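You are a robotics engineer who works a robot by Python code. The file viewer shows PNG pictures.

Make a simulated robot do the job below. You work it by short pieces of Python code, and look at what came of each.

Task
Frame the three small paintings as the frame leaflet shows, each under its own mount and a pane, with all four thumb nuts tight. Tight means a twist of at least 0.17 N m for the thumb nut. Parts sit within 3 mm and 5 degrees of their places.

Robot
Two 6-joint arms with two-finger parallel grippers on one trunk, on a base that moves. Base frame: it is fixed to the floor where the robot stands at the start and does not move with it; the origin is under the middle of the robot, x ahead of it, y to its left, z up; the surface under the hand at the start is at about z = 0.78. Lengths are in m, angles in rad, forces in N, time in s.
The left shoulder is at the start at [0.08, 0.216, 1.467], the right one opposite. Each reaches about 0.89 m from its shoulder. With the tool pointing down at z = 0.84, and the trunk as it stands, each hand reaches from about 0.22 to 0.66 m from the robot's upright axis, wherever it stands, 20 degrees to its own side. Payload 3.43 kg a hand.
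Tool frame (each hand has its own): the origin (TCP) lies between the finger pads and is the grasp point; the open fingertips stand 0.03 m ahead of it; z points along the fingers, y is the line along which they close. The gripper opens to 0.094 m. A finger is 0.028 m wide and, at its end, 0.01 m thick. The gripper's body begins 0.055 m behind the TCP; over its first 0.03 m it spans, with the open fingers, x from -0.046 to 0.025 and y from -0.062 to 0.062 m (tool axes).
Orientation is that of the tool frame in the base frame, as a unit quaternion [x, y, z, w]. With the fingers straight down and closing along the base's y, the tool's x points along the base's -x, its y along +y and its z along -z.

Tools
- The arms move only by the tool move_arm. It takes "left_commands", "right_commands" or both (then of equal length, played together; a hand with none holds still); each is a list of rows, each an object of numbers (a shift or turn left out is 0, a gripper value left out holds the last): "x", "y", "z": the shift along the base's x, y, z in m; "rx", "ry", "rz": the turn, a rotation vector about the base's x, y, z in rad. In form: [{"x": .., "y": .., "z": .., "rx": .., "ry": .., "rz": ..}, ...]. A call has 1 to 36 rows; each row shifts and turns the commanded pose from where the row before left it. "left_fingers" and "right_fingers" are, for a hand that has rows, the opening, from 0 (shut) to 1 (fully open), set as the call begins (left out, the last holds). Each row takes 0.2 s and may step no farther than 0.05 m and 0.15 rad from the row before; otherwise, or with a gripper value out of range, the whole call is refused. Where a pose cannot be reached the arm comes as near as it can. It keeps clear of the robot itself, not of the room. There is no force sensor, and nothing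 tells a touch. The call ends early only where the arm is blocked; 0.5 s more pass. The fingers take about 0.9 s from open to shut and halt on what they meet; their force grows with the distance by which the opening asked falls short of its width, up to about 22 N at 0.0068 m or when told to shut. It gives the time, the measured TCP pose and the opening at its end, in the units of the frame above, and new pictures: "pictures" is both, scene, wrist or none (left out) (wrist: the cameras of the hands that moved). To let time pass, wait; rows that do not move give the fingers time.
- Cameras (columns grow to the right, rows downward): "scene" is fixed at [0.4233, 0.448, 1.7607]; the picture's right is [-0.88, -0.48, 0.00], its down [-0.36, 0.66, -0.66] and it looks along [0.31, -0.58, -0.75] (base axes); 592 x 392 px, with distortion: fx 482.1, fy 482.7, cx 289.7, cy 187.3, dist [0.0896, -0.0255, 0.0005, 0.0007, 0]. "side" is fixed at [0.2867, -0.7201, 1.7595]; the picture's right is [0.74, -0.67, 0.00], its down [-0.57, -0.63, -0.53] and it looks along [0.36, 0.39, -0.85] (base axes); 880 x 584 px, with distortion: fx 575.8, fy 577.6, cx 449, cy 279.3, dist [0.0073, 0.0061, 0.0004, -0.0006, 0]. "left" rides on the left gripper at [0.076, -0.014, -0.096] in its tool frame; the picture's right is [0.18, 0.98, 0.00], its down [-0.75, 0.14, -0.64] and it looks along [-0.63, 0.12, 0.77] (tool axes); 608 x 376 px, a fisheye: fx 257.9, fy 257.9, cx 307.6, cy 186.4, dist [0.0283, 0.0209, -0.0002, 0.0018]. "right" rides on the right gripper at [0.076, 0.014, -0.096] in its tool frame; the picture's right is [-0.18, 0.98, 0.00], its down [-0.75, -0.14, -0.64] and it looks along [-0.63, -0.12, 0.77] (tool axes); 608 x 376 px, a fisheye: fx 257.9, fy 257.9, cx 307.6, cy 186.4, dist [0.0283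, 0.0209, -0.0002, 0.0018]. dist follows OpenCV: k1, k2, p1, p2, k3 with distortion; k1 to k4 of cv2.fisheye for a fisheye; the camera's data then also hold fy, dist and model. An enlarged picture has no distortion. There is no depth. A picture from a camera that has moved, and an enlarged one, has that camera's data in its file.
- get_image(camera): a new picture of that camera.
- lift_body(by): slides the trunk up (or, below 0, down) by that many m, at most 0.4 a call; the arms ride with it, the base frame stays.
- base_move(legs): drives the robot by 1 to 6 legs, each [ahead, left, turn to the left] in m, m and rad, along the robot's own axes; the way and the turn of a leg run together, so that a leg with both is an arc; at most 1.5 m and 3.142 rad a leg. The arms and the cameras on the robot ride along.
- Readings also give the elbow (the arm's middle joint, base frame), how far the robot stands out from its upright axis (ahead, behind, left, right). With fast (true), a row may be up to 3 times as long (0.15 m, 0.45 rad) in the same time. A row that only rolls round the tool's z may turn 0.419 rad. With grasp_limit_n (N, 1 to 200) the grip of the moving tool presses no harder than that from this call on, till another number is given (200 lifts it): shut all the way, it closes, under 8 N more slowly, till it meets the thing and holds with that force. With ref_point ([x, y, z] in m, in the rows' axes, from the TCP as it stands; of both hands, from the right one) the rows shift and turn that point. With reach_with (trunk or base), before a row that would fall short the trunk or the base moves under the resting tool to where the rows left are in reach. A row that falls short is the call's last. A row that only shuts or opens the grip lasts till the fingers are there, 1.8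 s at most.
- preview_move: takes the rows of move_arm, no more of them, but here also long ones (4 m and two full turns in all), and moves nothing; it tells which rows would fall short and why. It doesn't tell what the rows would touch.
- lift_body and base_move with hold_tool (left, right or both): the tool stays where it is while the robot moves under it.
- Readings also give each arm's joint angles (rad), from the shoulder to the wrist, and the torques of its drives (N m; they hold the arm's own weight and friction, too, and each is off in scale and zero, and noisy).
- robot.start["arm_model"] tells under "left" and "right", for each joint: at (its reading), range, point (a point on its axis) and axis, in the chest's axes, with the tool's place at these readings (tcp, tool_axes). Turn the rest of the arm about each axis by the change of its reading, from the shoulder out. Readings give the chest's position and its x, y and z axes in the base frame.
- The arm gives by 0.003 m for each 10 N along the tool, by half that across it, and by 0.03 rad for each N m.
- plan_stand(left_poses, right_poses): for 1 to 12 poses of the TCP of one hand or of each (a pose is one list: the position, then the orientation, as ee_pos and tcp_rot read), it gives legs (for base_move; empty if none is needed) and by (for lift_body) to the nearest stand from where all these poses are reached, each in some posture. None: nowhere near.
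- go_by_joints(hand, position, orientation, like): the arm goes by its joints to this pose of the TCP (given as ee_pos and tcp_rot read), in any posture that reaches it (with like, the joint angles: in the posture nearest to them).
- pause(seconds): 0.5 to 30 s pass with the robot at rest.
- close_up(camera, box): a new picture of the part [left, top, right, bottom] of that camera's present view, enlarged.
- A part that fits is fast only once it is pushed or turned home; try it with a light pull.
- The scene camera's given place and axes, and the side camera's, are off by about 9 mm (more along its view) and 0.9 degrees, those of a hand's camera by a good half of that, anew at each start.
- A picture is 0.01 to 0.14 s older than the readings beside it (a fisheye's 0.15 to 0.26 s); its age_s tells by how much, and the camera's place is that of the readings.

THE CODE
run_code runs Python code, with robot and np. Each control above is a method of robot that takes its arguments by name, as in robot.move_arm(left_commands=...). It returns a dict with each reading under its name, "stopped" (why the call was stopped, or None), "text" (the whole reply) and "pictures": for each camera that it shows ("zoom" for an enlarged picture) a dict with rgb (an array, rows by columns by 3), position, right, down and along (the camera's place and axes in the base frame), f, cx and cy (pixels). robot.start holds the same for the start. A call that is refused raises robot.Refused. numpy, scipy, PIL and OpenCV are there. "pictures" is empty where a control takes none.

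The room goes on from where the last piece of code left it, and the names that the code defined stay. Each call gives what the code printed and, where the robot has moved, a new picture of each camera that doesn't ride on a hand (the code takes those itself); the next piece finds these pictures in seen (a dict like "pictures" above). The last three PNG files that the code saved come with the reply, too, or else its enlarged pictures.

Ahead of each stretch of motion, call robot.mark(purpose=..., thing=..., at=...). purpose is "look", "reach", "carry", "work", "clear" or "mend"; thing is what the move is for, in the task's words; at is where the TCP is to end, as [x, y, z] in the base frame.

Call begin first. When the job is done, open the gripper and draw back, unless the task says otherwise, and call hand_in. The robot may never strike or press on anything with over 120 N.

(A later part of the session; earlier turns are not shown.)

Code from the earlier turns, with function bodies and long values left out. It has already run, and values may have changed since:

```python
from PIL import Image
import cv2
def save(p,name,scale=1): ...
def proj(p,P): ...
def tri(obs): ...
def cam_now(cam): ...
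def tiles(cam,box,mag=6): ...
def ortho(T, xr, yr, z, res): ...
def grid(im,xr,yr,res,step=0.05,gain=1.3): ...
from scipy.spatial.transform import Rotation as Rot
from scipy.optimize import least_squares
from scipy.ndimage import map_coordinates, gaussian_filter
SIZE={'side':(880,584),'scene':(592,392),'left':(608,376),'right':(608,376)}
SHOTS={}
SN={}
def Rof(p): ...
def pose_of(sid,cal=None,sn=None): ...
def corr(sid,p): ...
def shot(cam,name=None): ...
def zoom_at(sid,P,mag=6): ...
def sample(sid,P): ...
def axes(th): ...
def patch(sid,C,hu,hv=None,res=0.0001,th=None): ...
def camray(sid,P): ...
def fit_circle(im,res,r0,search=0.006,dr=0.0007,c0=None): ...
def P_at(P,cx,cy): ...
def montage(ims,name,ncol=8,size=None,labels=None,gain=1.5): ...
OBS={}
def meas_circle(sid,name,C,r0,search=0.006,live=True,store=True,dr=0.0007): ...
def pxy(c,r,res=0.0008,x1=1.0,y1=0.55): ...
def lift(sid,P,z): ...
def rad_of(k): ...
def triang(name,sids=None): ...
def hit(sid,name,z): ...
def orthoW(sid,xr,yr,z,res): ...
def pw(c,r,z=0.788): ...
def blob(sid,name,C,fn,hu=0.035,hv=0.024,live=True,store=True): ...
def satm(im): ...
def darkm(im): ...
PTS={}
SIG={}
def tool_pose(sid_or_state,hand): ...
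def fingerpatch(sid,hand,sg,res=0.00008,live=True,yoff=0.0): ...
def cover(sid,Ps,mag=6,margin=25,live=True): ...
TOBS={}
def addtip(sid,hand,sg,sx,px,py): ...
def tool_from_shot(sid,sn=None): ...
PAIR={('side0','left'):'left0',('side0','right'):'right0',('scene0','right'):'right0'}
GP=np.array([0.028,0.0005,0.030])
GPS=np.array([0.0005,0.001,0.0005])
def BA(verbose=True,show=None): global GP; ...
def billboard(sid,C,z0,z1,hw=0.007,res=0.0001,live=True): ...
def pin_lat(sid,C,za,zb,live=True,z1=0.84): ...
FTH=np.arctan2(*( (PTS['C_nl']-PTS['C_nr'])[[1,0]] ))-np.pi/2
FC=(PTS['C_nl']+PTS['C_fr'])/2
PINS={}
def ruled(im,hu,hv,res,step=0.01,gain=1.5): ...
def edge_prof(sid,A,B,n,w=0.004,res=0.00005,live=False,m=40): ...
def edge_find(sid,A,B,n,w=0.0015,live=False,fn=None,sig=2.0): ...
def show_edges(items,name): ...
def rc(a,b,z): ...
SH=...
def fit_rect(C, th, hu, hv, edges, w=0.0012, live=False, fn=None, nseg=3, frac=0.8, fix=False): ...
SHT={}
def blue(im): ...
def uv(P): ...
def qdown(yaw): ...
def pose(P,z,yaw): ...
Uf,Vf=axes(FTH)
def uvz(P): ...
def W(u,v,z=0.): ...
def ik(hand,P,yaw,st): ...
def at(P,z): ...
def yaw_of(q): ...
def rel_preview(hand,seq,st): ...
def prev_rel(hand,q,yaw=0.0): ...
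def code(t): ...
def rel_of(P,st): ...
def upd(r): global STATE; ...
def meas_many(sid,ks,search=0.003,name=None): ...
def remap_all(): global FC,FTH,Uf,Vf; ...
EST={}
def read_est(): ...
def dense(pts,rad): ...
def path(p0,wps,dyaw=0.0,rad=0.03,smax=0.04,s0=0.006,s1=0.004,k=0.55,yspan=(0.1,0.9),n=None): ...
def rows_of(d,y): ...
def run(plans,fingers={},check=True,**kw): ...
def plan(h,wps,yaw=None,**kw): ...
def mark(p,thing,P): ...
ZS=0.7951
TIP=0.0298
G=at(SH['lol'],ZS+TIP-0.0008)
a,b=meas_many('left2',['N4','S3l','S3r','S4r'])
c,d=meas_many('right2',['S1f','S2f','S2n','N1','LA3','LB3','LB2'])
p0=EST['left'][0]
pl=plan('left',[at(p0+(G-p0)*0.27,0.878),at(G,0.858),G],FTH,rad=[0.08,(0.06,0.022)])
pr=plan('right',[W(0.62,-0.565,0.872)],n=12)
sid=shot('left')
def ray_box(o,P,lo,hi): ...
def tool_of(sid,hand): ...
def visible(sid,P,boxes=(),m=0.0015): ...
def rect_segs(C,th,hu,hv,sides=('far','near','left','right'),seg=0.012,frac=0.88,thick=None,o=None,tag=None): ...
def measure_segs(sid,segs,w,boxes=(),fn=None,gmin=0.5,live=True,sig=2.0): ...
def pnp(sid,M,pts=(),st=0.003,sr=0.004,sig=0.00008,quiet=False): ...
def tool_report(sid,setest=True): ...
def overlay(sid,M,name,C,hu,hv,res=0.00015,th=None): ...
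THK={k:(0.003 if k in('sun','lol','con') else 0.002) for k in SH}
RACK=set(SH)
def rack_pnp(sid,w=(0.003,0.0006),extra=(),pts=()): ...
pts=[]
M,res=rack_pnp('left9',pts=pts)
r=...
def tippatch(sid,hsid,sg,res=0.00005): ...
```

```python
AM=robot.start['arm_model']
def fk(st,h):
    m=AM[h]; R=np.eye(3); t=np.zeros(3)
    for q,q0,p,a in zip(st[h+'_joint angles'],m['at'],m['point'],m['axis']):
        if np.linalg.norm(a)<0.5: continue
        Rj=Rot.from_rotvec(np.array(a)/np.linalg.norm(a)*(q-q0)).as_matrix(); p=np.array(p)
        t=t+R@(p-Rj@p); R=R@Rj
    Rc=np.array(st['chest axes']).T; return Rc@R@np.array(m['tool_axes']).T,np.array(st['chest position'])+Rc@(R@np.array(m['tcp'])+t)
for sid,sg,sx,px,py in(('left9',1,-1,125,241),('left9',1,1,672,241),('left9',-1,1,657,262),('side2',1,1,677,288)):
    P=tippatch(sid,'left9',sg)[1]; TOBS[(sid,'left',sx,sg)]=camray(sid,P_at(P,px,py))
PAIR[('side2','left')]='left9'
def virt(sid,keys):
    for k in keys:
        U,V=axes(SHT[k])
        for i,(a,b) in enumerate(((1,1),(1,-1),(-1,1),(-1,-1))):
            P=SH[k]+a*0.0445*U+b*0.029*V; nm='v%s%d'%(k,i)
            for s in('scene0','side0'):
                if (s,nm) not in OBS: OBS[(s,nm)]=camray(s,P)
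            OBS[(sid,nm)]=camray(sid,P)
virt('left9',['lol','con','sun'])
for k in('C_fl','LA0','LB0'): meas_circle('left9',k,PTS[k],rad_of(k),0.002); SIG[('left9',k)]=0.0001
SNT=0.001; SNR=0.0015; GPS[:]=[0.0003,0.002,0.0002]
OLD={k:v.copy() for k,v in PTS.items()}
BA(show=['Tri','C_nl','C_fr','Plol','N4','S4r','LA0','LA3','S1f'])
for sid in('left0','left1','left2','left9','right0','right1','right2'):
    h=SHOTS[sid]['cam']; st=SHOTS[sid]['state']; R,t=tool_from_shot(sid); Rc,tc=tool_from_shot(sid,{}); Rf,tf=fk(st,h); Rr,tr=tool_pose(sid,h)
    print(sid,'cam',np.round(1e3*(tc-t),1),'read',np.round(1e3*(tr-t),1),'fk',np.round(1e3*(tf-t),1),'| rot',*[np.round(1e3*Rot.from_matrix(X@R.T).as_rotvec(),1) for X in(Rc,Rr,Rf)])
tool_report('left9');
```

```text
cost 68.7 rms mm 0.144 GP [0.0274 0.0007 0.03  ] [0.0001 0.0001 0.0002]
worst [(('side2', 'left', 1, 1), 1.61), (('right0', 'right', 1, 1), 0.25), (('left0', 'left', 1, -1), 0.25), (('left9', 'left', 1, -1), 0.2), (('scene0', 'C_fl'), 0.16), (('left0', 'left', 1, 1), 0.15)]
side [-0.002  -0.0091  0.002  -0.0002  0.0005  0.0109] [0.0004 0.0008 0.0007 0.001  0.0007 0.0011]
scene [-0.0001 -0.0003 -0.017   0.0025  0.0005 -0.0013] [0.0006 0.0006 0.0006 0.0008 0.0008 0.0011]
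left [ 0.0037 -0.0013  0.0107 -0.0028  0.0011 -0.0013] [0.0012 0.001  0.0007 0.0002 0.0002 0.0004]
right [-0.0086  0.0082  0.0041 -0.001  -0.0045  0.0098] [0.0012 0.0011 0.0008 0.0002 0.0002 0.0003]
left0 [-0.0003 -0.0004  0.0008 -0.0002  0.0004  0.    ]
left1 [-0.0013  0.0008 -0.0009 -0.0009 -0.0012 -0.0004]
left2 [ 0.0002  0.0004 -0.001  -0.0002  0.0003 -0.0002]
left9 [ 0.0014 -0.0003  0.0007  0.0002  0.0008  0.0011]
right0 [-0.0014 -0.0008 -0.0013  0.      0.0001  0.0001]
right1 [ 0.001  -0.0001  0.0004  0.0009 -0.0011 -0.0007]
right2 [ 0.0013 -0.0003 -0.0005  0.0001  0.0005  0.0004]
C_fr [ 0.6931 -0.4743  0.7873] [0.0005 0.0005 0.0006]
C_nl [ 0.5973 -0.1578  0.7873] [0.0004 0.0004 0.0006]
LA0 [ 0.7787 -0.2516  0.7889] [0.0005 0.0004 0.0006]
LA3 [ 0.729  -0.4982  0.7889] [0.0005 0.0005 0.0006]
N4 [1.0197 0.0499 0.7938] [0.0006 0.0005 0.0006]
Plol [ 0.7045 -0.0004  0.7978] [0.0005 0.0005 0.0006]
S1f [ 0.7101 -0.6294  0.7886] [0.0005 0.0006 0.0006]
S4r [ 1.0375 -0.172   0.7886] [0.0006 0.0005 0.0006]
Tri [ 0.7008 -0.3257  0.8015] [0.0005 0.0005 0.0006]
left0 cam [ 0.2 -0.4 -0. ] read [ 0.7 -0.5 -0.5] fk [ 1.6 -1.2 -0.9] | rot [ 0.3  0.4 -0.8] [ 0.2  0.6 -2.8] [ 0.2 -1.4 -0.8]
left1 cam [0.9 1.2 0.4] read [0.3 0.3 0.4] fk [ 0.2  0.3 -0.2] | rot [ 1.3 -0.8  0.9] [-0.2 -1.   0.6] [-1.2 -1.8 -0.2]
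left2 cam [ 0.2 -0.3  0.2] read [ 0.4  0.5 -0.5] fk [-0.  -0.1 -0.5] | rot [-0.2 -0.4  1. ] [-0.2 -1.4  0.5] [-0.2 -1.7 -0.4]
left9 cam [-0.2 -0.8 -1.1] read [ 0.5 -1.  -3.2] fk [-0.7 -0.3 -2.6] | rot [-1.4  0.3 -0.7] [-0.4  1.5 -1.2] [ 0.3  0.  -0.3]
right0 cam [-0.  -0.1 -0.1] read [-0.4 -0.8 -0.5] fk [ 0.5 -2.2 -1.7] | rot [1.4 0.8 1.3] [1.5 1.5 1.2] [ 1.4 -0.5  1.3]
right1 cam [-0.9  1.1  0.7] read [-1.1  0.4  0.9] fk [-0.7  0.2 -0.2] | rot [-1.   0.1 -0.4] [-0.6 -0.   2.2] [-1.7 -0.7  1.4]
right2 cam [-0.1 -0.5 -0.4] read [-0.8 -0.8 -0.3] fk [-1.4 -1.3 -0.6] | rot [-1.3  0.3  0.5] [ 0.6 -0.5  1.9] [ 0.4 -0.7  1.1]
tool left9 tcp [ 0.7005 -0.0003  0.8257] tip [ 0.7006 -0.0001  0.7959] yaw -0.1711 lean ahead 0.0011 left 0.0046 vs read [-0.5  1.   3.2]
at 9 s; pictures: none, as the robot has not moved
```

```python
for k in [k for k in TOBS if k[0]=='side2']: del TOBS[k]
r=upd(robot.pause(seconds=0.5)); print(r['t'],r['left_ee_pos'],r['left_tcp_rot'],r['left_joint angles'])
remap_all()
shot('left','left10'); shot('side','side3')
M,res=rack_pnp('left10'); tool_report('left10'); print(tool_from_shot('left10',{})[1])
montage([tippatch('left10','left10',1)[0],tippatch('side3','left10',1)[0]],'a.png',2,None,gain=1)
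```

```text
9.4 [0.701, -0.0013, 0.8228] [0.086, 0.996, 0.002, 0.0] [0.016, -0.349, 0.0, 2.119, -0.005, -1.77, 0.154]
frame [ 0.6452 -0.3161 -0.1694  0.9979] 6.534066184438192e-05
sun [0.7172 0.0853 0.7978] -0.1696 88.92 57.95 rms 0.03
lol [0.6996 0.0004 0.7978] -0.1695 88.86 57.97 rms 0.02
con [ 0.6878 -0.086   0.7978] -0.1697 88.97 58.07 rms 0.01
yel [0.8234 0.0735 0.7968] -0.1692 88.81 57.79 rms 0.02
pin [ 0.8003 -0.0191  0.7968] -0.1698 88.82 57.85 rms 0.04
blu [ 0.7911 -0.1038  0.7968] -0.1690 88.78 57.96 rms 0.03
pnp left10 n 52 rms 0.019 med 0.007 corr [ 1.6  1.   0.   0.   0.8 -0.9] sd [0.41 0.76 0.37 0.03 0.03 0.03]
tool left10 tcp [ 0.7003 -0.0002  0.8239] tip [ 0.7004 -0.0001  0.7941] yaw -0.1718 lean ahead 0.0004 left 0.0044 vs read [-0.7  1.1  1.1]
[ 0.7003 -0.0011  0.8249]
at 9 s; pictures: scene, side, a.png
```

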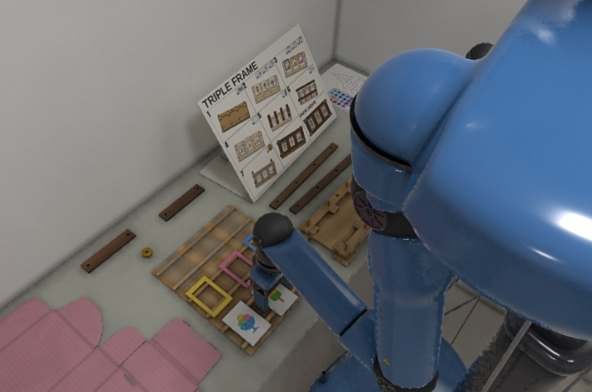

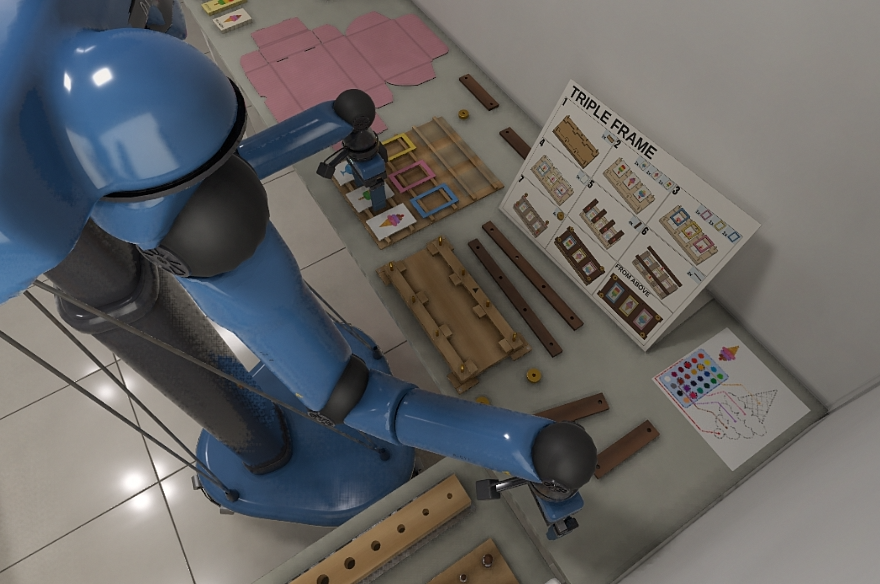

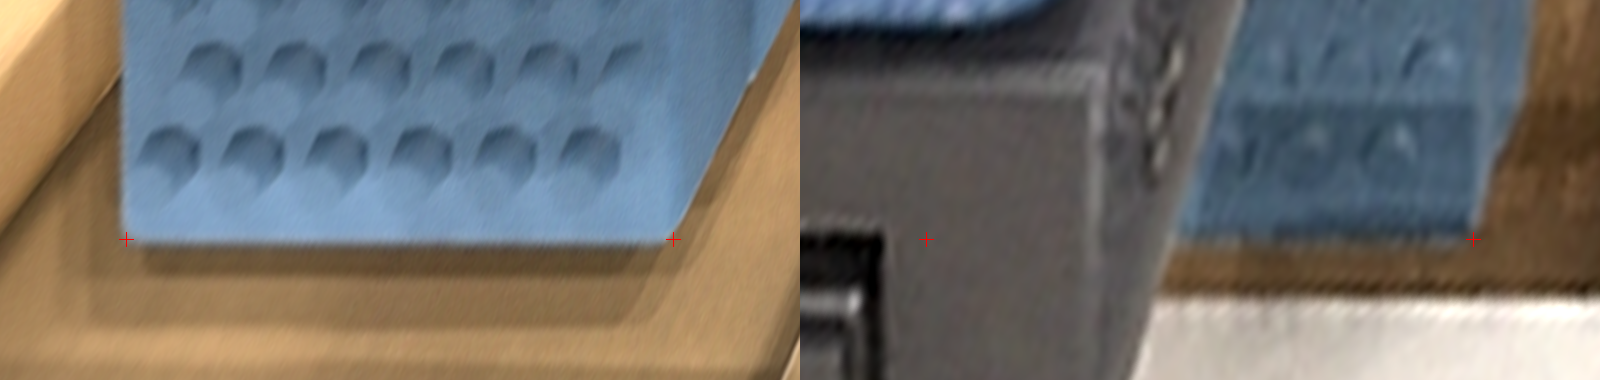

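```python
dG=PTS['Plol']-OLD['Plol']
for k in('g0','g1','g2'): SH[k]=SH[k]+dG
ZS=PTS['Plol'][2]-0.003; TIP=GP[2]
tool_report('left10')
def still(h,n=1): return (np.zeros((n,3)),np.zeros(n))
def dwell(p,n=2): return (np.r_[p[0],np.zeros((n,3))],np.r_[p[1],np.zeros(n)])
mark('reach','the lolly painting',EST['left'][0])
r=run({'left':still('left')},{'left':0.0},grasp_limit_n=8)
sid=shot('left'); print(sid); M,res=rack_pnp(sid); tool_report(sid); print(np.round(res,2))
overlay(sid,M,'a.png',SH['lol'],0.06,0.06,0.0001)
s2=shot('side'); save(zoom_at(s2,SH['lol']-0.03*Vf,9),'b.png',1.5)
```

```text
tool left10 tcp [ 0.7003 -0.0002  0.8239] tip [ 0.7004 -0.0001  0.794 ] yaw -0.1718 lean ahead 0.0004 left 0.0044 vs read [-0.7  1.1  1.1]
t 11.1 left n 1 read [0.7014, -0.0016, 0.8227] err mm [ 1.  -1.5 -1.2] yaw -0.1723 open 0.0576
left13
pnp left13 n 45 rms 0.148 med 0.025 corr [-2.6  2.1 -1.1  0.   1.5 -0.8] sd [0.53 0.87 0.45 0.04 0.06 0.04]
tool left13 tcp [0.7007 0.0001 0.824 ] tip [0.7007 0.0001 0.794 ] yaw -0.1728 lean ahead 0.0003 left 0.0003 vs read [-0.7  1.7  1.3]
[ 0.12  0.11  0.05  0.05  0.04 -0.45 -0.46 -0.46 -0.08 -0.07 -0.05 -0.04 -0.02 -0.01  0.01  0.03  0.03  0.03  0.02  0.01  0.01 -0.01 -0.02 -0.01 -0.02 -0.02
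 -0.39 -0.33 -0.    0.    0.01  0.01  0.02 -0.02 -0.06 -0.09  0.   -0.04 -0.15 -0.05 -0.01 -0.02  0.01  0.02  0.03]
at 11 s; pictures: scene, side, a.png, b.png
```

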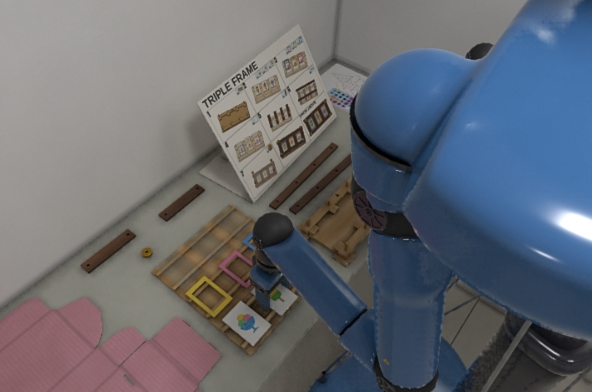

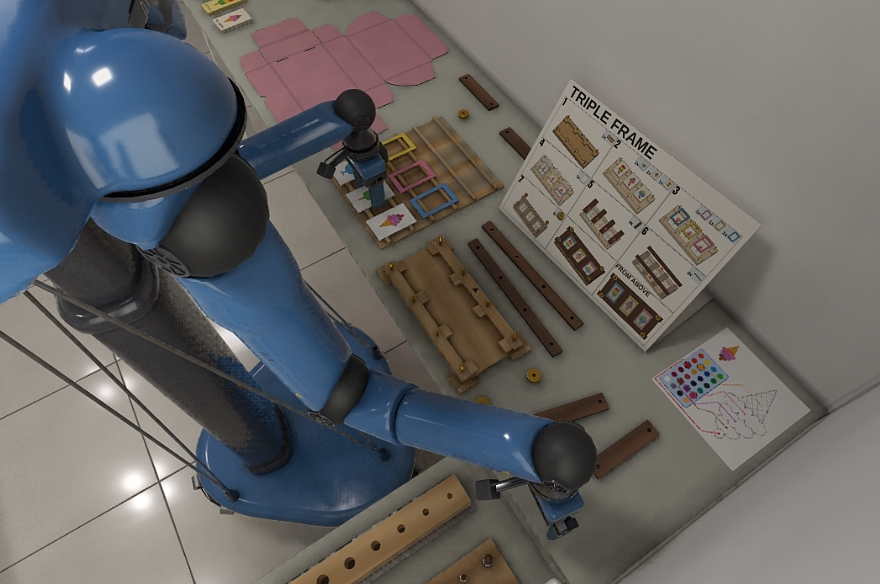

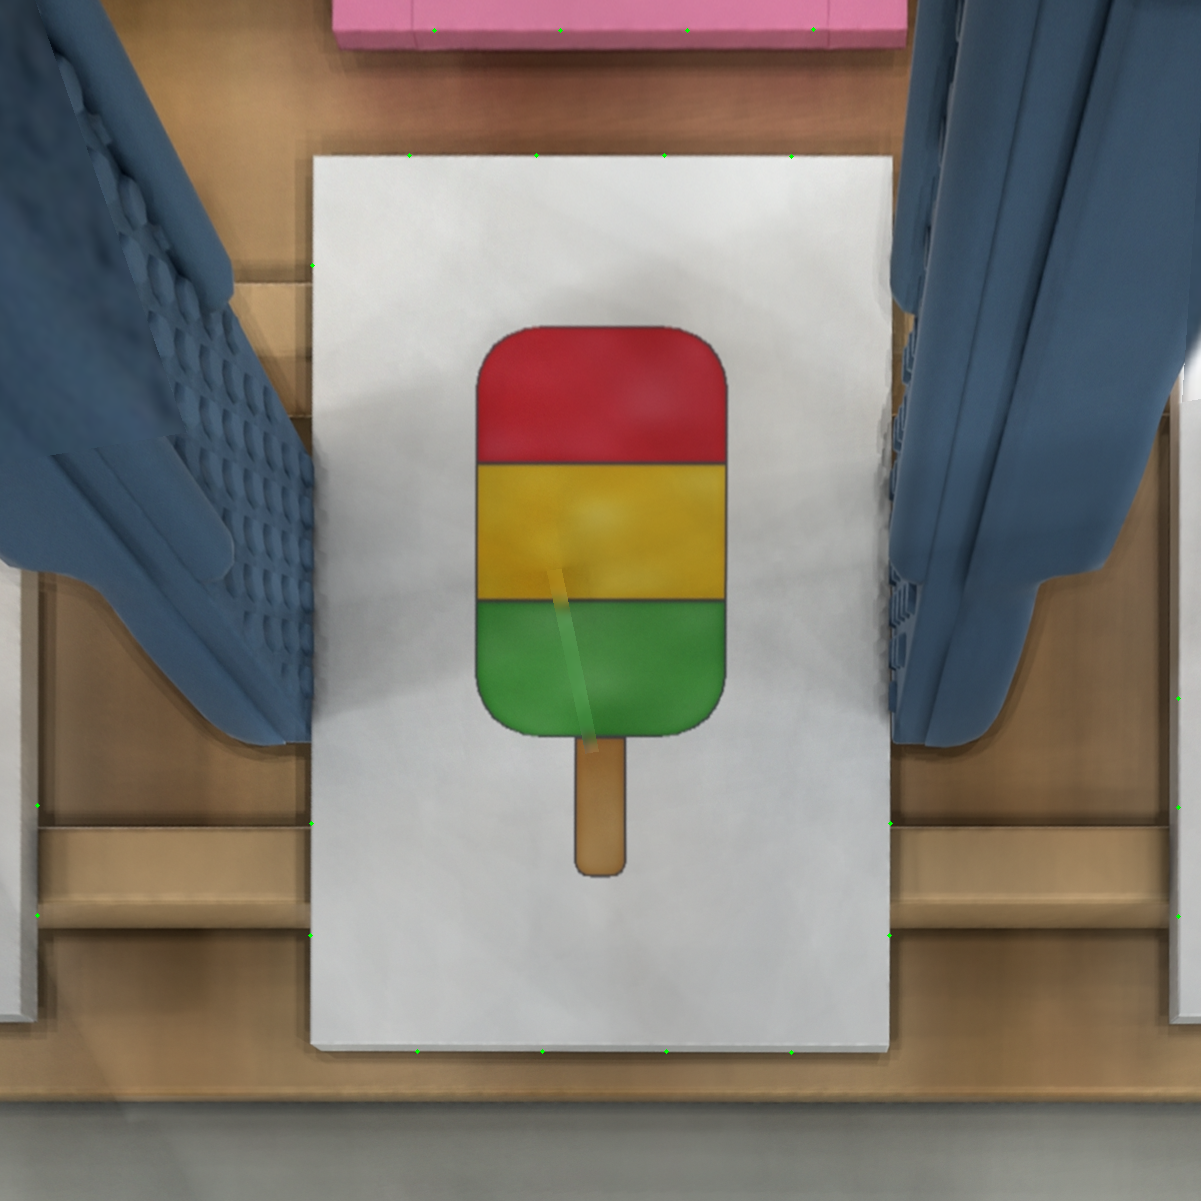

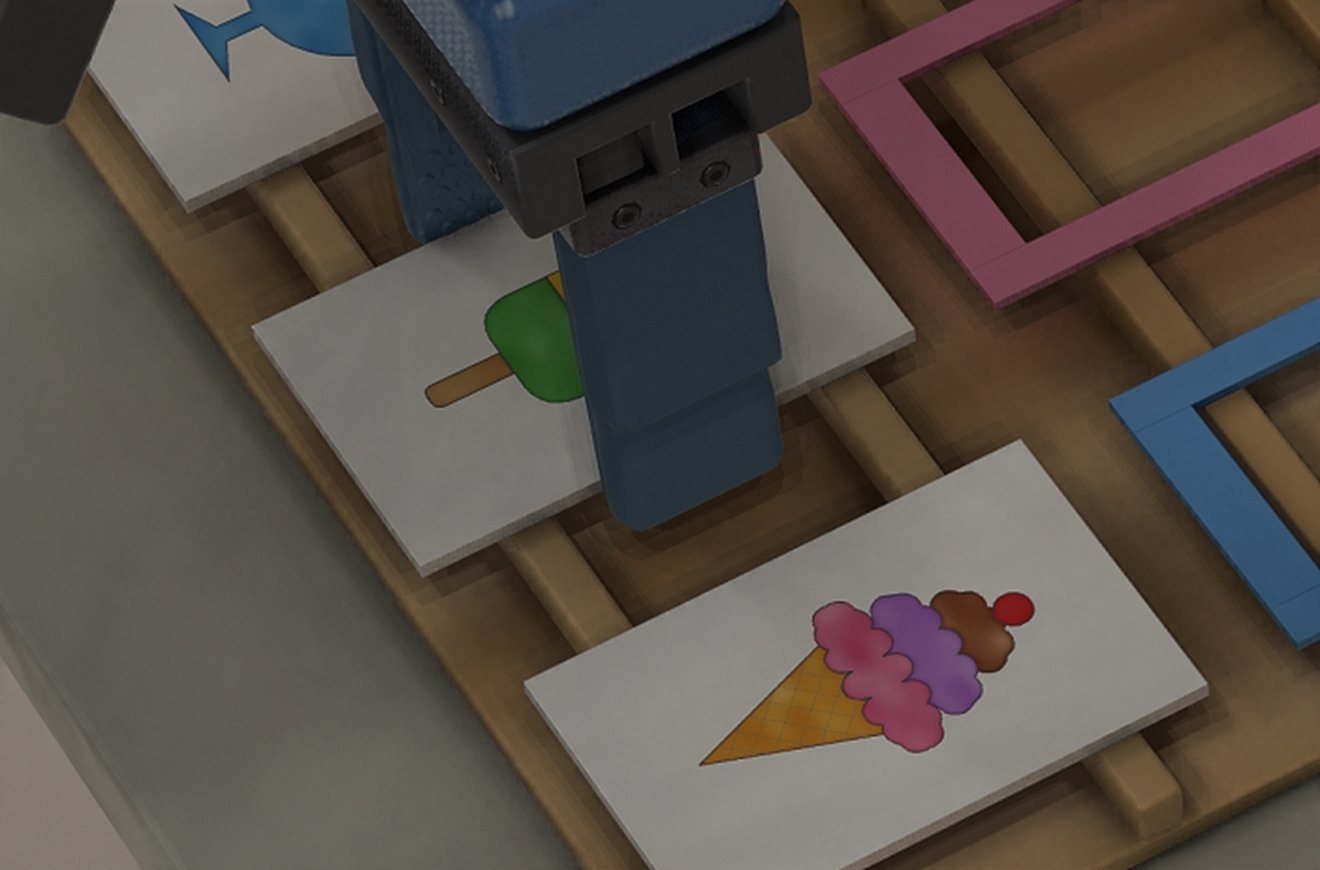

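```python
HELD={}
def frame_of(C,th): U,V=axes(th); return np.stack([U,V,[0,0,1.]],1),np.array(C,float)
def held_init(sid,k,C,th):
    R,t=tool_from_shot(sid); Rs,ts=frame_of(C,th); HELD.update(k=k,R=R.T@Rs,t=R.T@(ts-t))
def held_world(sid):
    R,t=tool_from_shot(sid); return R@HELD['R'],t+R@HELD['t']
def sheet_segs(k,Rs,ts,o,coarse):
    out=[]
    for A,B,n,tag in rect_segs(np.zeros(3),0,0.04445,0.02897,seg=0.008,frac=0.93):
        facing=(o-(ts+Rs@A))@(Rs@n)>0; dz=np.zeros(3)
        if facing and (k[0]=='g' or k in('sun','lol','con')): dz=np.array([0,0,-THK[k]])
        elif facing and coarse: continue
        out.append((A+dz,B+dz,n,tag))
    return out
def held_fit(sid,w=(0.0015,0.0004),sz=0.0002,sp=0.003,sr=0.002,sides=('far','near','left','right'),others=(),segfn=None,fn=None):
    k=HELD['k']; Rt,tt=tool_from_shot(sid); R0,t0=held_world(sid); x=np.zeros(6)
    def pose_(x): return R0@Rot.from_rotvec(x[:3]).as_matrix(),t0+R0@x[3:]
    for ww in w:
        Rs,ts=pose_(x); MM=[]
        for s in (sid,)+tuple(others):
            R,o=pose_of(s)
            for A,B,n,tag in (segfn or sheet_segs)(k,Rs,ts,o,ww>0.001):
                if tag not in sides: continue
                m=measure_segs(s,[(ts+Rs@A,ts+Rs@B,Rs@n,tag)],ww,fn=fn or (blue if k[0]=='g' else None),gmin=0.25,sig=3 if k[0]=='g' else 2)
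                if m: m[0].update(L=(A+B)/2,nl=n,o=o,d=R@m[0]['ray'],sid=s); MM+=m
        def f(x):
            Rs,ts=pose_(x); r=[]
            for m in MM:
                ol=Rs.T@(m['o']-ts); dl=Rs.T@m['d']; X=ol+dl*(m['L'][2]-ol[2])/dl[2]; r.append((X-m['L'])@m['nl']/(0.00006 if m['sid']==sid else 0.00015))
            return np.r_[r,x/np.array([sr,sp,0.01,0.002,0.002,sz])]
        s=least_squares(f,x,loss='soft_l1',x_scale=0.001); x=s.x
    Rs,ts=pose_(x); HELD.update(R=Rt.T@Rs,t=Rt.T@(ts-tt)); res=s.fun[:-6]*0.06
    from collections import Counter
    print('held',k,dict(Counter(m['tag'] for m in MM)),'rms %.3f med %.3f'%(np.sqrt(np.mean(res**2)),np.median(np.abs(res))),'change mrad/mm',np.round(x*1e3,2),'in tool',HELD['t'])
    return [m for m in MM if m['sid']==sid]
def held_state(sid):
    Rs,ts=held_world(sid); return ts,np.arctan2(Rs[1,0],Rs[0,0]),Rs[2,0],Rs[2,1]
RACK.discard('lol')
M,res=rack_pnp('left13'); tool_report('left13')
held_init('left13','lol',SH['lol'],SHT['lol']); held_fit('left13'); print(held_state('left13'))
ZR=PTS['Tri'][2]
POCK={'L':FC+0.0838*Vf,'M':FC.copy(),'R':FC-0.0838*Vf}
def carry_plan(h,sid,C,th,ztop,zc=0.872,rad=((0.03,0.05),(0.05,0.022))):
    ts,yw,_,_=held_state(sid); p0,y0=EST[h]; dy=th-yw
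    off=Rot.from_euler('z',dy).apply(p0-ts); T=at(C,ztop)+off
    return plan(h,[at(p0,zc),at(T,zc),T],y0+dy,rad=list(rad),s0=0.005,s1=0.003,yspan=(0.15,0.8)),T
pl,T=carry_plan('left','left13',POCK['L'],FTH,ZR+0.003+0.003)
mark('carry','the lolly painting',T-[0,0,0.010])
r=run({'left':dwell(pl)})
sid=shot('left'); print(sid); save(SHOTS[sid]['pic'],'a.png',2)
cover(sid,[POCK['L']+a*Uf+b*Vf for a in np.arange(-0.07,0.075,0.02) for b in np.arange(-0.06,0.065,0.02)])
Image.fromarray(ruled(patch(sid,POCK['L'],0.08,0.1,0.00015,FTH)[0],0.08,0.1,0.00015)).save('b.png')
s2=shot('side'); save(zoom_at(s2,POCK['L'],7),'c.png',1.5)
```

```text
pnp left13 n 32 rms 0.167 med 0.010 corr [-0.1  1.4 -0.4  0.   1.1 -0.8] sd [1.05 0.98 0.52 0.05 0.14 0.04]
tool left13 tcp [ 0.7007 -0.0002  0.824 ] tip [ 0.7007 -0.0001  0.794 ] yaw -0.1720 lean ahead 0.0006 left 0.0029 vs read [-0.7  1.4  1.3]
held lol {'far': 7, 'near': 7, 'left': 5, 'right': 3} rms 0.007 med 0.004 change mrad/mm [-0.24 -0.15 -2.38  0.1  -0.35 -0.08] in tool [0.0011 0.     0.0262]
(array([0.6996, 0.0001, 0.7977]), np.float64(-0.17192290354938106), np.float64(0.00015112062355661124), np.float64(-0.0002379771528986605))
t 14.2 left n 15 read [0.6607, -0.2336, 0.833] err mm [ 0.3  0.1 -0.8] yaw -0.1703 open 0.0576
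left15
at 14 s; pictures: scene, side, a.png, b.png, c.png
```

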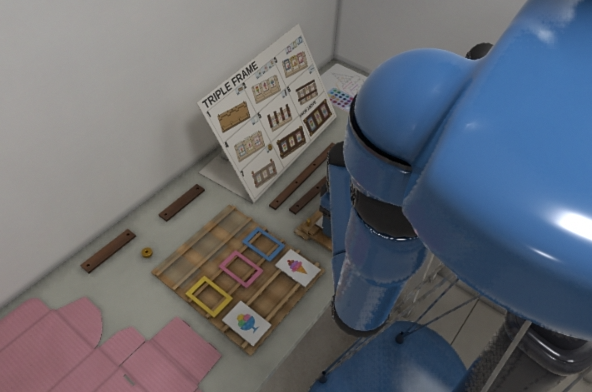

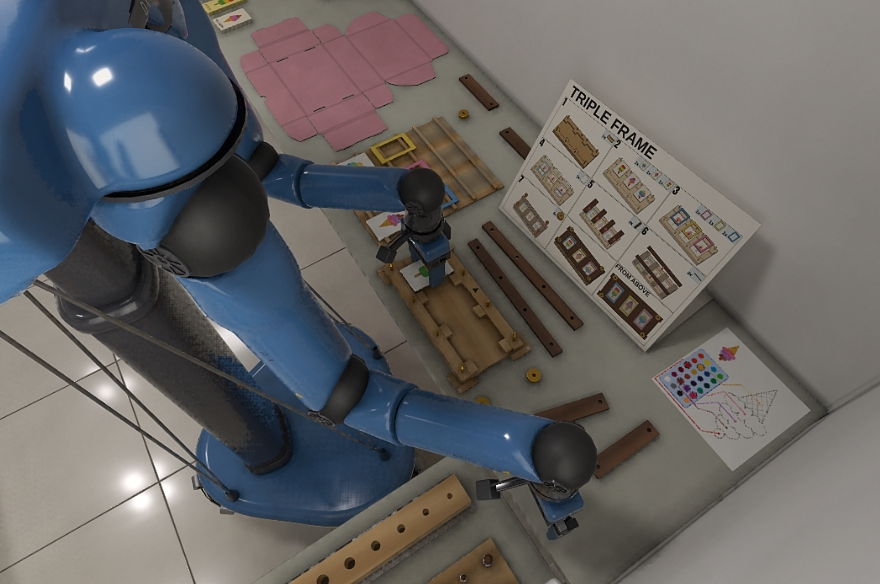

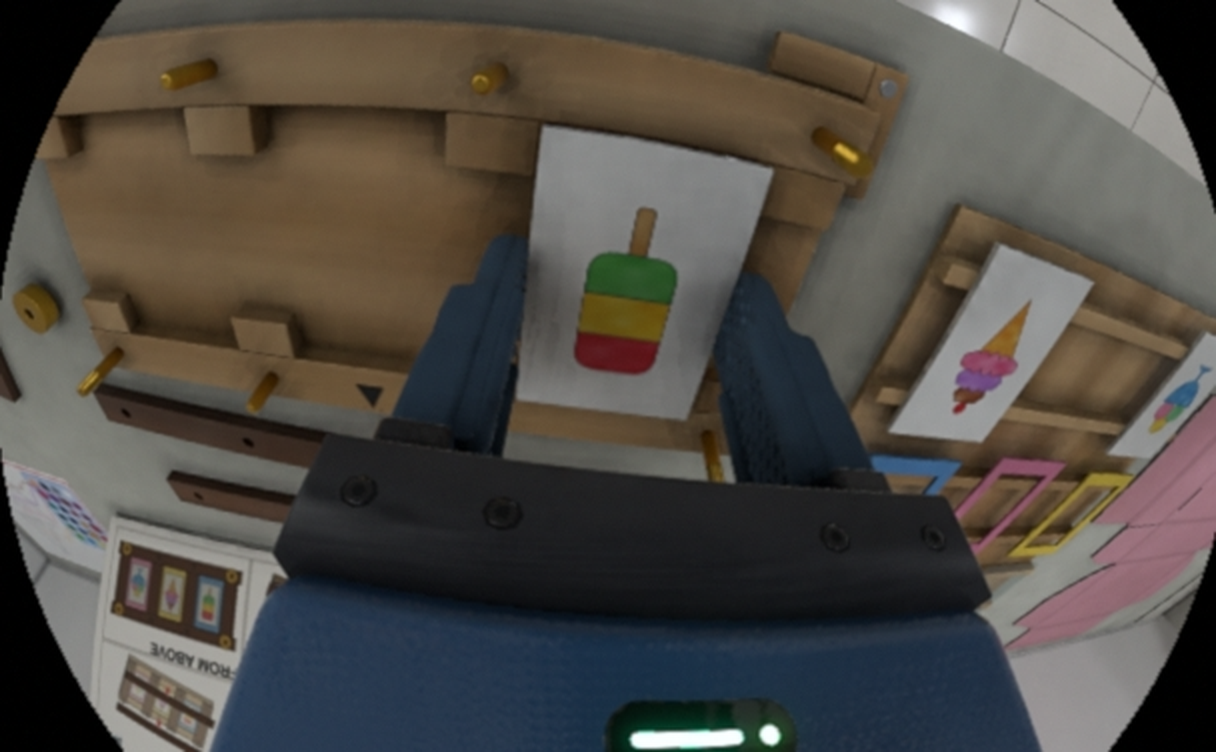

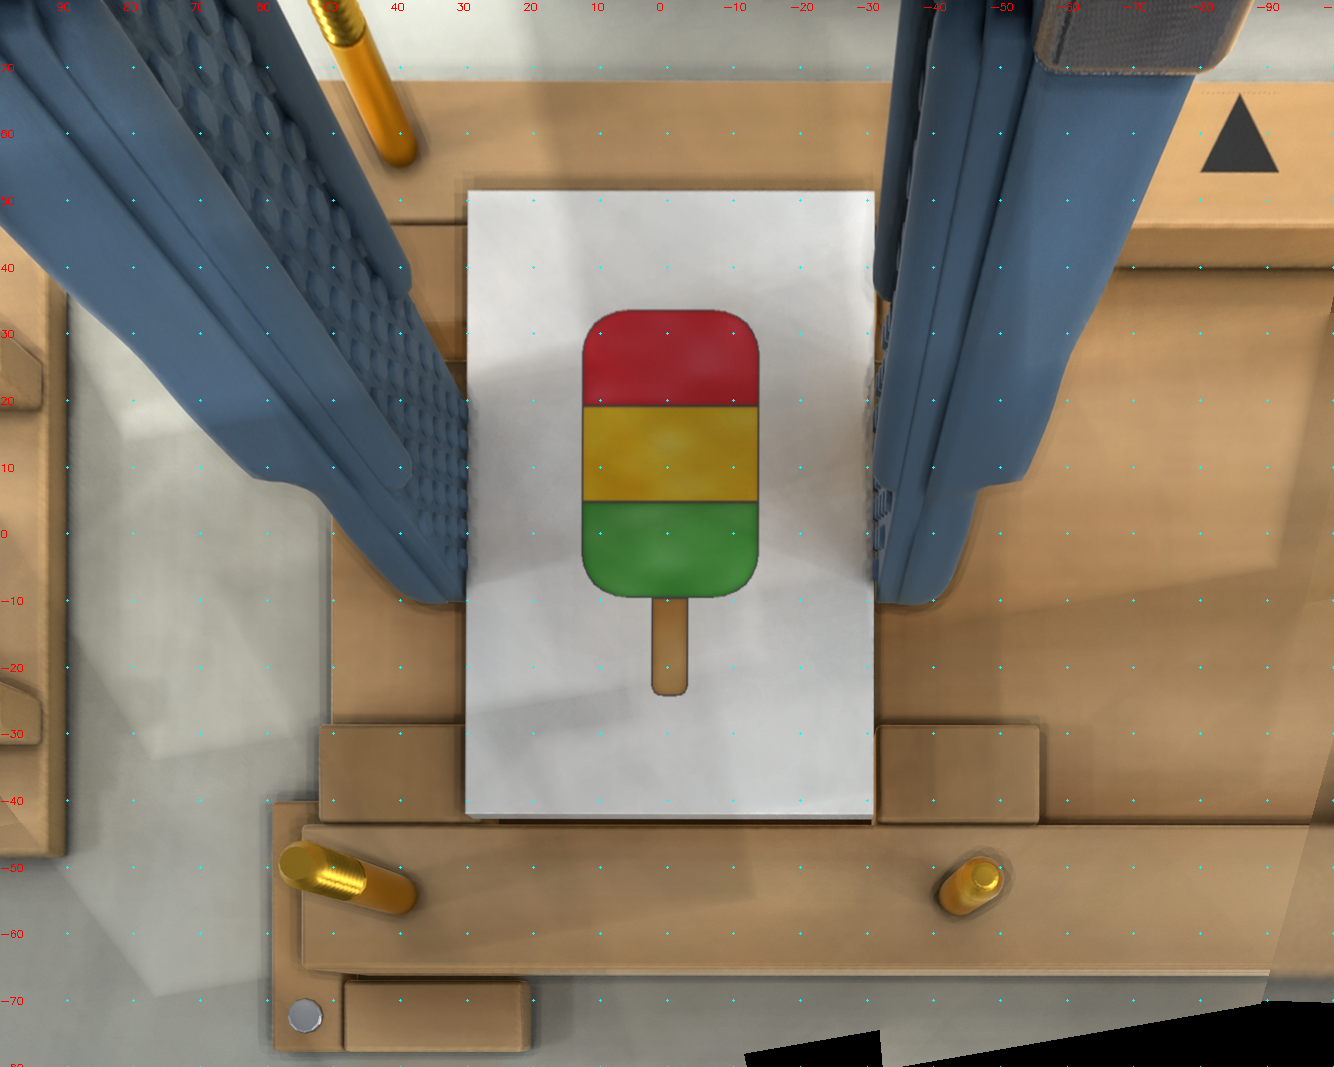

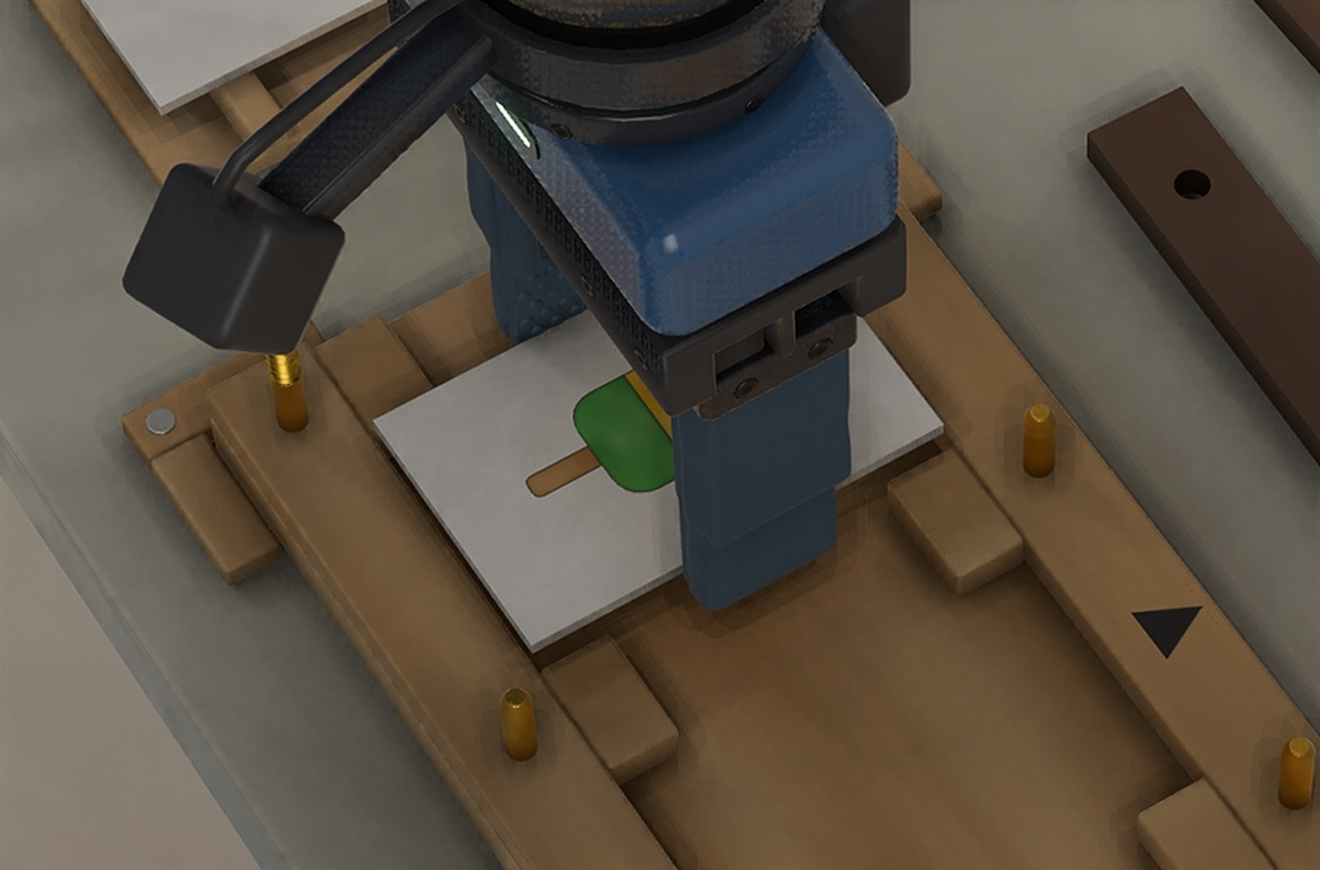

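```python
CIRC={k for k in PTS if k[0] in'LSNC' }
PINTOP={k:(ZR+0.0268 if k[1] in'03' else ZR+0.018) for k in PINS}
PINBASE={k:ZR for k in PINS}
STATIC_BOXES=[]
def held_box(sid):
    if not HELD or SHOTS[sid]['cam']!=HELD.get('hand','left'): return []
    ts,yw,_,_=held_state(sid); hu,hv,t=HELD.get('dims',(0.0445,0.029,0.003))
    return [(ts,yw,hu,hv,ts[2]-t,ts[2])]
def pin_meas(sid,k,za,zb,search):
    C=PINS[k]; R,o=pose_of(sid); d=np.array([C[0]-o[0],C[1]-o[1],0]); d/=np.linalg.norm(d); s=np.array([d[1],-d[0],0])
    a=np.arange(-search-0.004,search+0.004,0.00005); zs=np.linspace(za,zb,25)
    P=np.array([C[0],C[1],0])+a[None,:,None]*s+zs[:,None,None]*np.array([0,0,1.])
    cover(sid,[P[0,0],P[-1,-1]],margin=10); im=sample(sid,P)
    q=(im[...,2]+3)/(im[...,0]+3); g=np.gradient(gaussian_filter(np.median(q,0),2.5)); best=None
    for w in range(104,126):
        sc=np.minimum(-g[:-w],g[w:])+0.2*(-g[:-w]+g[w:]); i=sc.argmax()
        if best is None or sc[i]>best[0]: best=(sc[i],i,i+w)
    def sub(i,sgn):
        j=np.arange(max(i-7,0),min(i+8,len(g))); w=np.clip(sgn*g[j],0,None)**2; return (a[j]*w).sum()/w.sum()
    if best[0]<0.003: return None
    l,r=sub(best[1],-1),sub(best[2],1); Pm=np.array([C[0],C[1],(za+zb)/2])
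    return dict(P=Pm,pin=k,ray=camray(sid,Pm+s*(l+r)/2),off=(l+r)/2,wd=r-l,tag=k)
def ring(P,r): return np.array([P+r*np.array([np.cos(a),np.sin(a),0]) for a in np.linspace(0,2*np.pi,8,endpoint=False)])
TRI_OK=True
def map_meas(sid,search,maxd=0.33,rack=True):
    o=pose_of(sid)[1]; bx=held_box(sid)+STATIC_BOXES; M=[];pts=[];tags=[]
    pinb=[(PINS[k],0,0.002,0.002,ZR,PINTOP[k]) for k in PINS]
    for k,C in PINS.items():
        za,zb=PINBASE[k]+0.003,min(PINBASE[k]+0.011,PINTOP[k]-0.003)
        if zb-za<0.002: continue
        hd=np.linalg.norm((C-o)[:2])
        if hd<0.025 or hd>0.3: continue
        if visible(sid,np.r_[ring(at(C,za),0.0045),ring(at(C,zb),0.0045)],bx,m=0.0005).all():
            m=pin_meas(sid,k,za,zb,search)
            if m: M.append(m)
    for k in sorted(CIRC):
        if np.linalg.norm(PTS[k]-o)<maxd and visible(sid,ring(PTS[k],0.0045),bx+pinb+[(FC,FTH,0.0655,0.1385,0.78,ZR-0.001)]*int(PTS[k][2]<ZR)).all():
            X,r,e,v=meas_circle(sid,k,PTS[k],rad_of(k),search,store=False)
            if e<0.00013 and abs(r-rad_of(k))<0.0006: pts.append((PTS[k],camray(sid,X))); tags.append(k)
    if TRI_OK and visible(sid,ring(PTS['Tri'],0.008),bx+pinb).all():
        X,v=blob(sid,'Tri',PTS['Tri'],darkm,0.0085,0.0085,store=False); pts.append((PTS['Tri'],camray(sid,X))); tags.append('Tri')
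    if rack:
        for k in RACK:
            if np.linalg.norm(SH[k]-o)>0.26 : continue
            ww=search if search>0.001 else 0.0006
            if k[0]=='g': M+=measure_segs(sid,rect_segs(SH[k],SHT[k],0.0444,0.029,thick=THK[k],o=o,seg=0.02),ww,bx,fn=blue,gmin=0.3,sig=3)
            else:
                sg=rect_segs(SH[k],SHT[k],0.04445,0.02897,thick=THK[k] if k in('sun','lol','con') else None,o=o,seg=0.02)
                if ww>0.001 and k not in('sun','lol','con'): sg=[s for s in sg if (o-s[0])@s[2]<0]
                M+=measure_segs(sid,sg,ww,bx+pinb)
    return M,pts,tags
def map_pnp(sid,w=(0.004,0.001),verbose=False,**kw):
    for ww in w:
        M,pts,tags=map_meas(sid,ww,**kw); res=pnp(sid,M,pts,quiet=ww!=w[-1],sr=0.0025)
    print('  used',[m['tag'] for m in M if 'pin' in m],tags,'edges',sum('pin' not in m for m in M))
    if verbose: print(np.round(res,2))
    return M
sid='left15'; M=map_pnp(sid,verbose=True); tool_report(sid); held_fit(sid,sp=0.01)
def rel_pocket(sid,C,th=None):
    th=FTH if th is None else th
    ts,yw,p,r=held_state(sid); U,V=axes(th); d=ts-C
    print('held vs place: du %.2f dv %.2f mm  dyaw %.4f  top z %.4f pitch %.4f roll %.4f'%(d@U*1e3,d@V*1e3,yw-th,ts[2],p,r)); return ts,yw
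rel_pocket(sid,POCK['L'])
def prof_show(items,name):
    ims=[];lab=[]
    for s,A,B,n,l in items:
        a,im=edge_prof(s,A,B,n,0.008,res=0.000025,m=50,live=True); im=im.copy()*1.3
        for k in range(0,641,40): im[-5:,k]=(255,0,0)
        im[-12:,320]=(0,255,0); ims.append(im); lab.append(l)
    montage(ims,name,2,None,lab,gain=1.2)
def F(a,b,z=None): return at(FC+a*1e-3*Uf+b*1e-3*Vf,ZR if z is None else z)
prof_show([(sid,F(-45,-20),F(-45,20),-Uf,'near rail inner'),(sid,F(45,-20),F(45,-5),Uf,'far rail inner'),(sid,F(-44,54),F(-32,54),-Vf,'L pocket right wall'),(sid,F(-44,30),F(-32,30),Vf,'M pocket left wall'),
  (sid,F(-44,-30),F(-32,-30),-Vf,'M pocket right wall'),(sid,F(45,-20,ZR-0.008),F(45,-5,ZR-0.008),Uf,'far rail foot -8'),('right0',F(45,-20,ZR-0.008),F(45,-5,ZR-0.008),Uf,'far rail foot -8 r0'),('scene0',F(-44,-30,ZR-0.008),F(-32,-30,ZR-0.008),-Vf,'M right wall foot -8 sc'),('scene0',F(-44,30),F(-32,30),Vf,'M left wall sc'),('side1',F(32,30,ZR-0.008),F(44,30,ZR-0.008),Vf,'M left wall foot si')],'a.png')
```

```text
pnp left15 n 18 rms 0.084 med 0.043 corr [-0.4  1.2  0.3 -1.2  2.2 -0.6] sd [1.44 1.56 0.76 0.08 0.13 0.3 ]
  used ['n0', 'f2', 'n1'] ['C_nl'] edges 13
[-0.05  0.05 -0.06 -0.04 -0.03 -0.03 -0.05 -0.06  0.02  0.   -0.02 -0.03 -0.06 -0.05 -0.02 -0.06  0.   -0.31]
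tool left15 tcp [ 0.6598 -0.2332  0.834 ] tip [ 0.6596 -0.2331  0.8041] yaw -0.1712 lean ahead -0.0062 left 0.0021 vs read [-0.9  0.4  1. ]
held lol {'far': 7, 'near': 7, 'left': 5, 'right': 3} rms 0.017 med 0.003 change mrad/mm [ 0.14  0.64  0.24  0.02 -0.01  0.01] in tool [0.0011 0.     0.0262]
held vs place: du -0.87 dv 0.48 mm  dyaw -0.0014  top z 0.8078 pitch -0.0072 roll -0.0009
at 14 s; pictures: a.png
```

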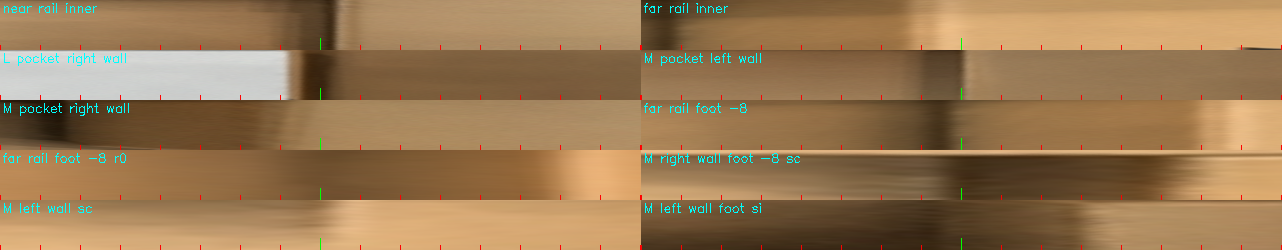

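```python
def visible(sid,P,boxes=(),m=0.001):
    P=np.atleast_2d(P); R,o=pose_of(sid); s=SHOTS[sid]; ok=np.ones(len(P),bool)
    px=proj(corr(sid,s['pic']),P); Wd,H=SIZE[s['cam']]; ok&=(px[:,0]>6)&(px[:,0]<Wd-6)&(px[:,1]>4)&(px[:,1]<H-4)
    if s['cam'] in('left','right'): ok&=np.hypot(px[:,0]-304,px[:,1]-188)<285
    for hand in('left','right'):
        Rt,t=tool_of(sid,hand); op=s['state'][hand+'_opening']; ol=Rt.T@(o-t); Pl=(P-t)@Rt; h=op/2
        B=[([-0.046,-0.049,-0.25],[0.025+m,0.049,-0.055+m])]
        for sg in(1,-1):
            for lo,hi in(([-0.014-m,h-m,0],[0.014+m,h+0.010+m,0.03+m]),([-0.0145-m,h-0.001-m,-0.06],[0.0145+m,h+0.014+m,0.006])):
                B.append((lo,hi) if sg>0 else ([lo[0],-hi[1],lo[2]],[hi[0],-lo[1],hi[2]]))
        for lo,hi in B: ok&=~ray_box(ol,Pl,lo,hi)
    for C,th,hu,hv,z0,z1 in boxes:
        U,V=axes(th); Rb=np.stack([U,V,[0,0,1.]],1); c=np.r_[C[:2],0]
        ok&=~ray_box(Rb.T@(o-c),(P-c)@Rb,[-hu-m,-hv-m,z0],[hu+m,hv+m,z1])
    return ok
FEDGES=[]
def map_meas(sid,search,maxd=0.36,rack=True,dbg=None):
    o=pose_of(sid)[1]; bx=held_box(sid)+STATIC_BOXES; M=[];pts=[];tags=[]
    pinb=[(PINS[k],0,0.002,0.002,ZR,PINTOP[k]) for k in PINS]
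    for k,C in PINS.items():
        za,zb=PINBASE[k]+0.002,min(PINBASE[k]+0.010,PINTOP[k]-0.003)
        if zb-za<0.002: continue
        hd=np.linalg.norm((C-o)[:2])
        if hd<0.025 or hd>0.3: continue
        if visible(sid,np.r_[ring(at(C,za),0.003),ring(at(C,zb),0.003)],bx,m=0.0003).all():
            m=pin_meas(sid,k,za,zb,search)
            if m: M.append(m)
    for k in sorted(CIRC):
        if np.linalg.norm(PTS[k]-o)<maxd and visible(sid,ring(PTS[k],0.004),bx+pinb+[(FC,FTH,0.0655,0.1385,0.78,ZR-0.001)]*int(PTS[k][2]<ZR),m=0.0003).all():
            X,r,e,v=meas_circle(sid,k,PTS[k],rad_of(k),search,store=False)
            if dbg is not None: dbg.append((v,'%s %.2f %.2f'%(k,r*1e3,e*1e3)))
            if e<0.00016 and abs(r-rad_of(k))<0.0007: pts.append((PTS[k],camray(sid,X))); tags.append(k)
    if TRI_OK and visible(sid,ring(PTS['Tri'],0.007),bx+pinb,m=0.0003).all():
        X,v=blob(sid,'Tri',PTS['Tri'],darkm,0.0085,0.0075,store=False); pts.append((PTS['Tri'],camray(sid,X))); tags.append('Tri')
        if dbg is not None: dbg.append((v,'Tri'))
    if search<=0.001:
        for m in measure_segs(sid,FEDGES,0.0007,bx+pinb): m['w']=0.5; M.append(m)
    if rack:
        for k in RACK:
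            if np.linalg.norm(SH[k]-o)>0.28 : continue
            ww=search if search>0.001 else 0.0006
            if k[0]=='g': M+=measure_segs(sid,rect_segs(SH[k],SHT[k],0.0444,0.029,thick=THK[k],o=o,seg=0.02),ww,bx,fn=blue,gmin=0.3,sig=3)
            else:
                sg=rect_segs(SH[k],SHT[k],0.04445,0.02897,thick=THK[k] if k in('sun','lol','con') else None,o=o,seg=0.02)
                if ww>0.001 and k not in('sun','lol','con'): sg=[s for s in sg if (o-s[0])@s[2]<0]
                M+=measure_segs(sid,sg,ww,bx+pinb)
    return M,pts,tags
dbg=[]; M=map_pnp(sid,w=(0.003,0.001),verbose=True,dbg=dbg); tool_report(sid); held_fit(sid,sp=0.01); rel_pocket(sid,POCK['L'])
montage([d[0] for d in dbg],'b.png',10,(150,150),[d[1] for d in dbg])
prof_show([(sid,F(-45,-20),F(-45,20),-Uf,'near rail inner'),(sid,F(45,-20),F(45,-5),Uf,'far rail inner'),(sid,F(-44,54),F(-32,54),-Vf,'L pocket right wall'),(sid,F(-44,30),F(-32,30),Vf,'M pocket left wall'),
  (sid,F(-44,-30),F(-32,-30),-Vf,'M pocket right wall'),(sid,F(45,-20,ZR-0.008),F(45,-5,ZR-0.008),Uf,'far rail foot -8'),(sid,F(66,70),F(66,110),Uf,'far outer'),(sid,F(-67,70),F(-67,100),-Uf,'near outer'),(sid,F(-45,70),F(-45,100),-Uf,'near inner L')],'a.png')
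```

```text
pnp left15 n 29 rms 0.071 med 0.023 corr [-1.8  1.8  0.9 -1.2  2.1 -0.3] sd [0.26 0.84 0.26 0.04 0.06 0.06]
  used ['n0', 'n2', 'f0', 'f2', 'f3', 'n1'] ['C_nl', 'LA2', 'LA3', 'LB3', 'Tri'] edges 13
[-0.02 -0.02  0.01  0.02  0.04 -0.03 -0.01 -0.02 -0.04 -0.04 -0.04  0.   -0.01 -0.03 -0.04 -0.08 -0.07 -0.04 -0.09 -0.01 -0.33  0.02 -0.   -0.06 -0.    0.01
  0.01  0.02  0.02]
tool left15 tcp [ 0.6598 -0.2332  0.8343] tip [ 0.6596 -0.2331  0.8044] yaw -0.1706 lean ahead -0.0065 left 0.0006 vs read [-0.9  0.4  1.3]
held lol {'far': 7, 'near': 7, 'left': 5, 'right': 3} rms 0.017 med 0.003 change mrad/mm [ 0.05  0.03  0.01 -0.   -0.    0.  ] in tool [0.0011 0.     0.0262]
held vs place: du -0.84 dv 0.41 mm  dyaw -0.0008  top z 0.8081 pitch -0.0075 roll -0.0023
at 14 s; pictures: b.png, a.png
```

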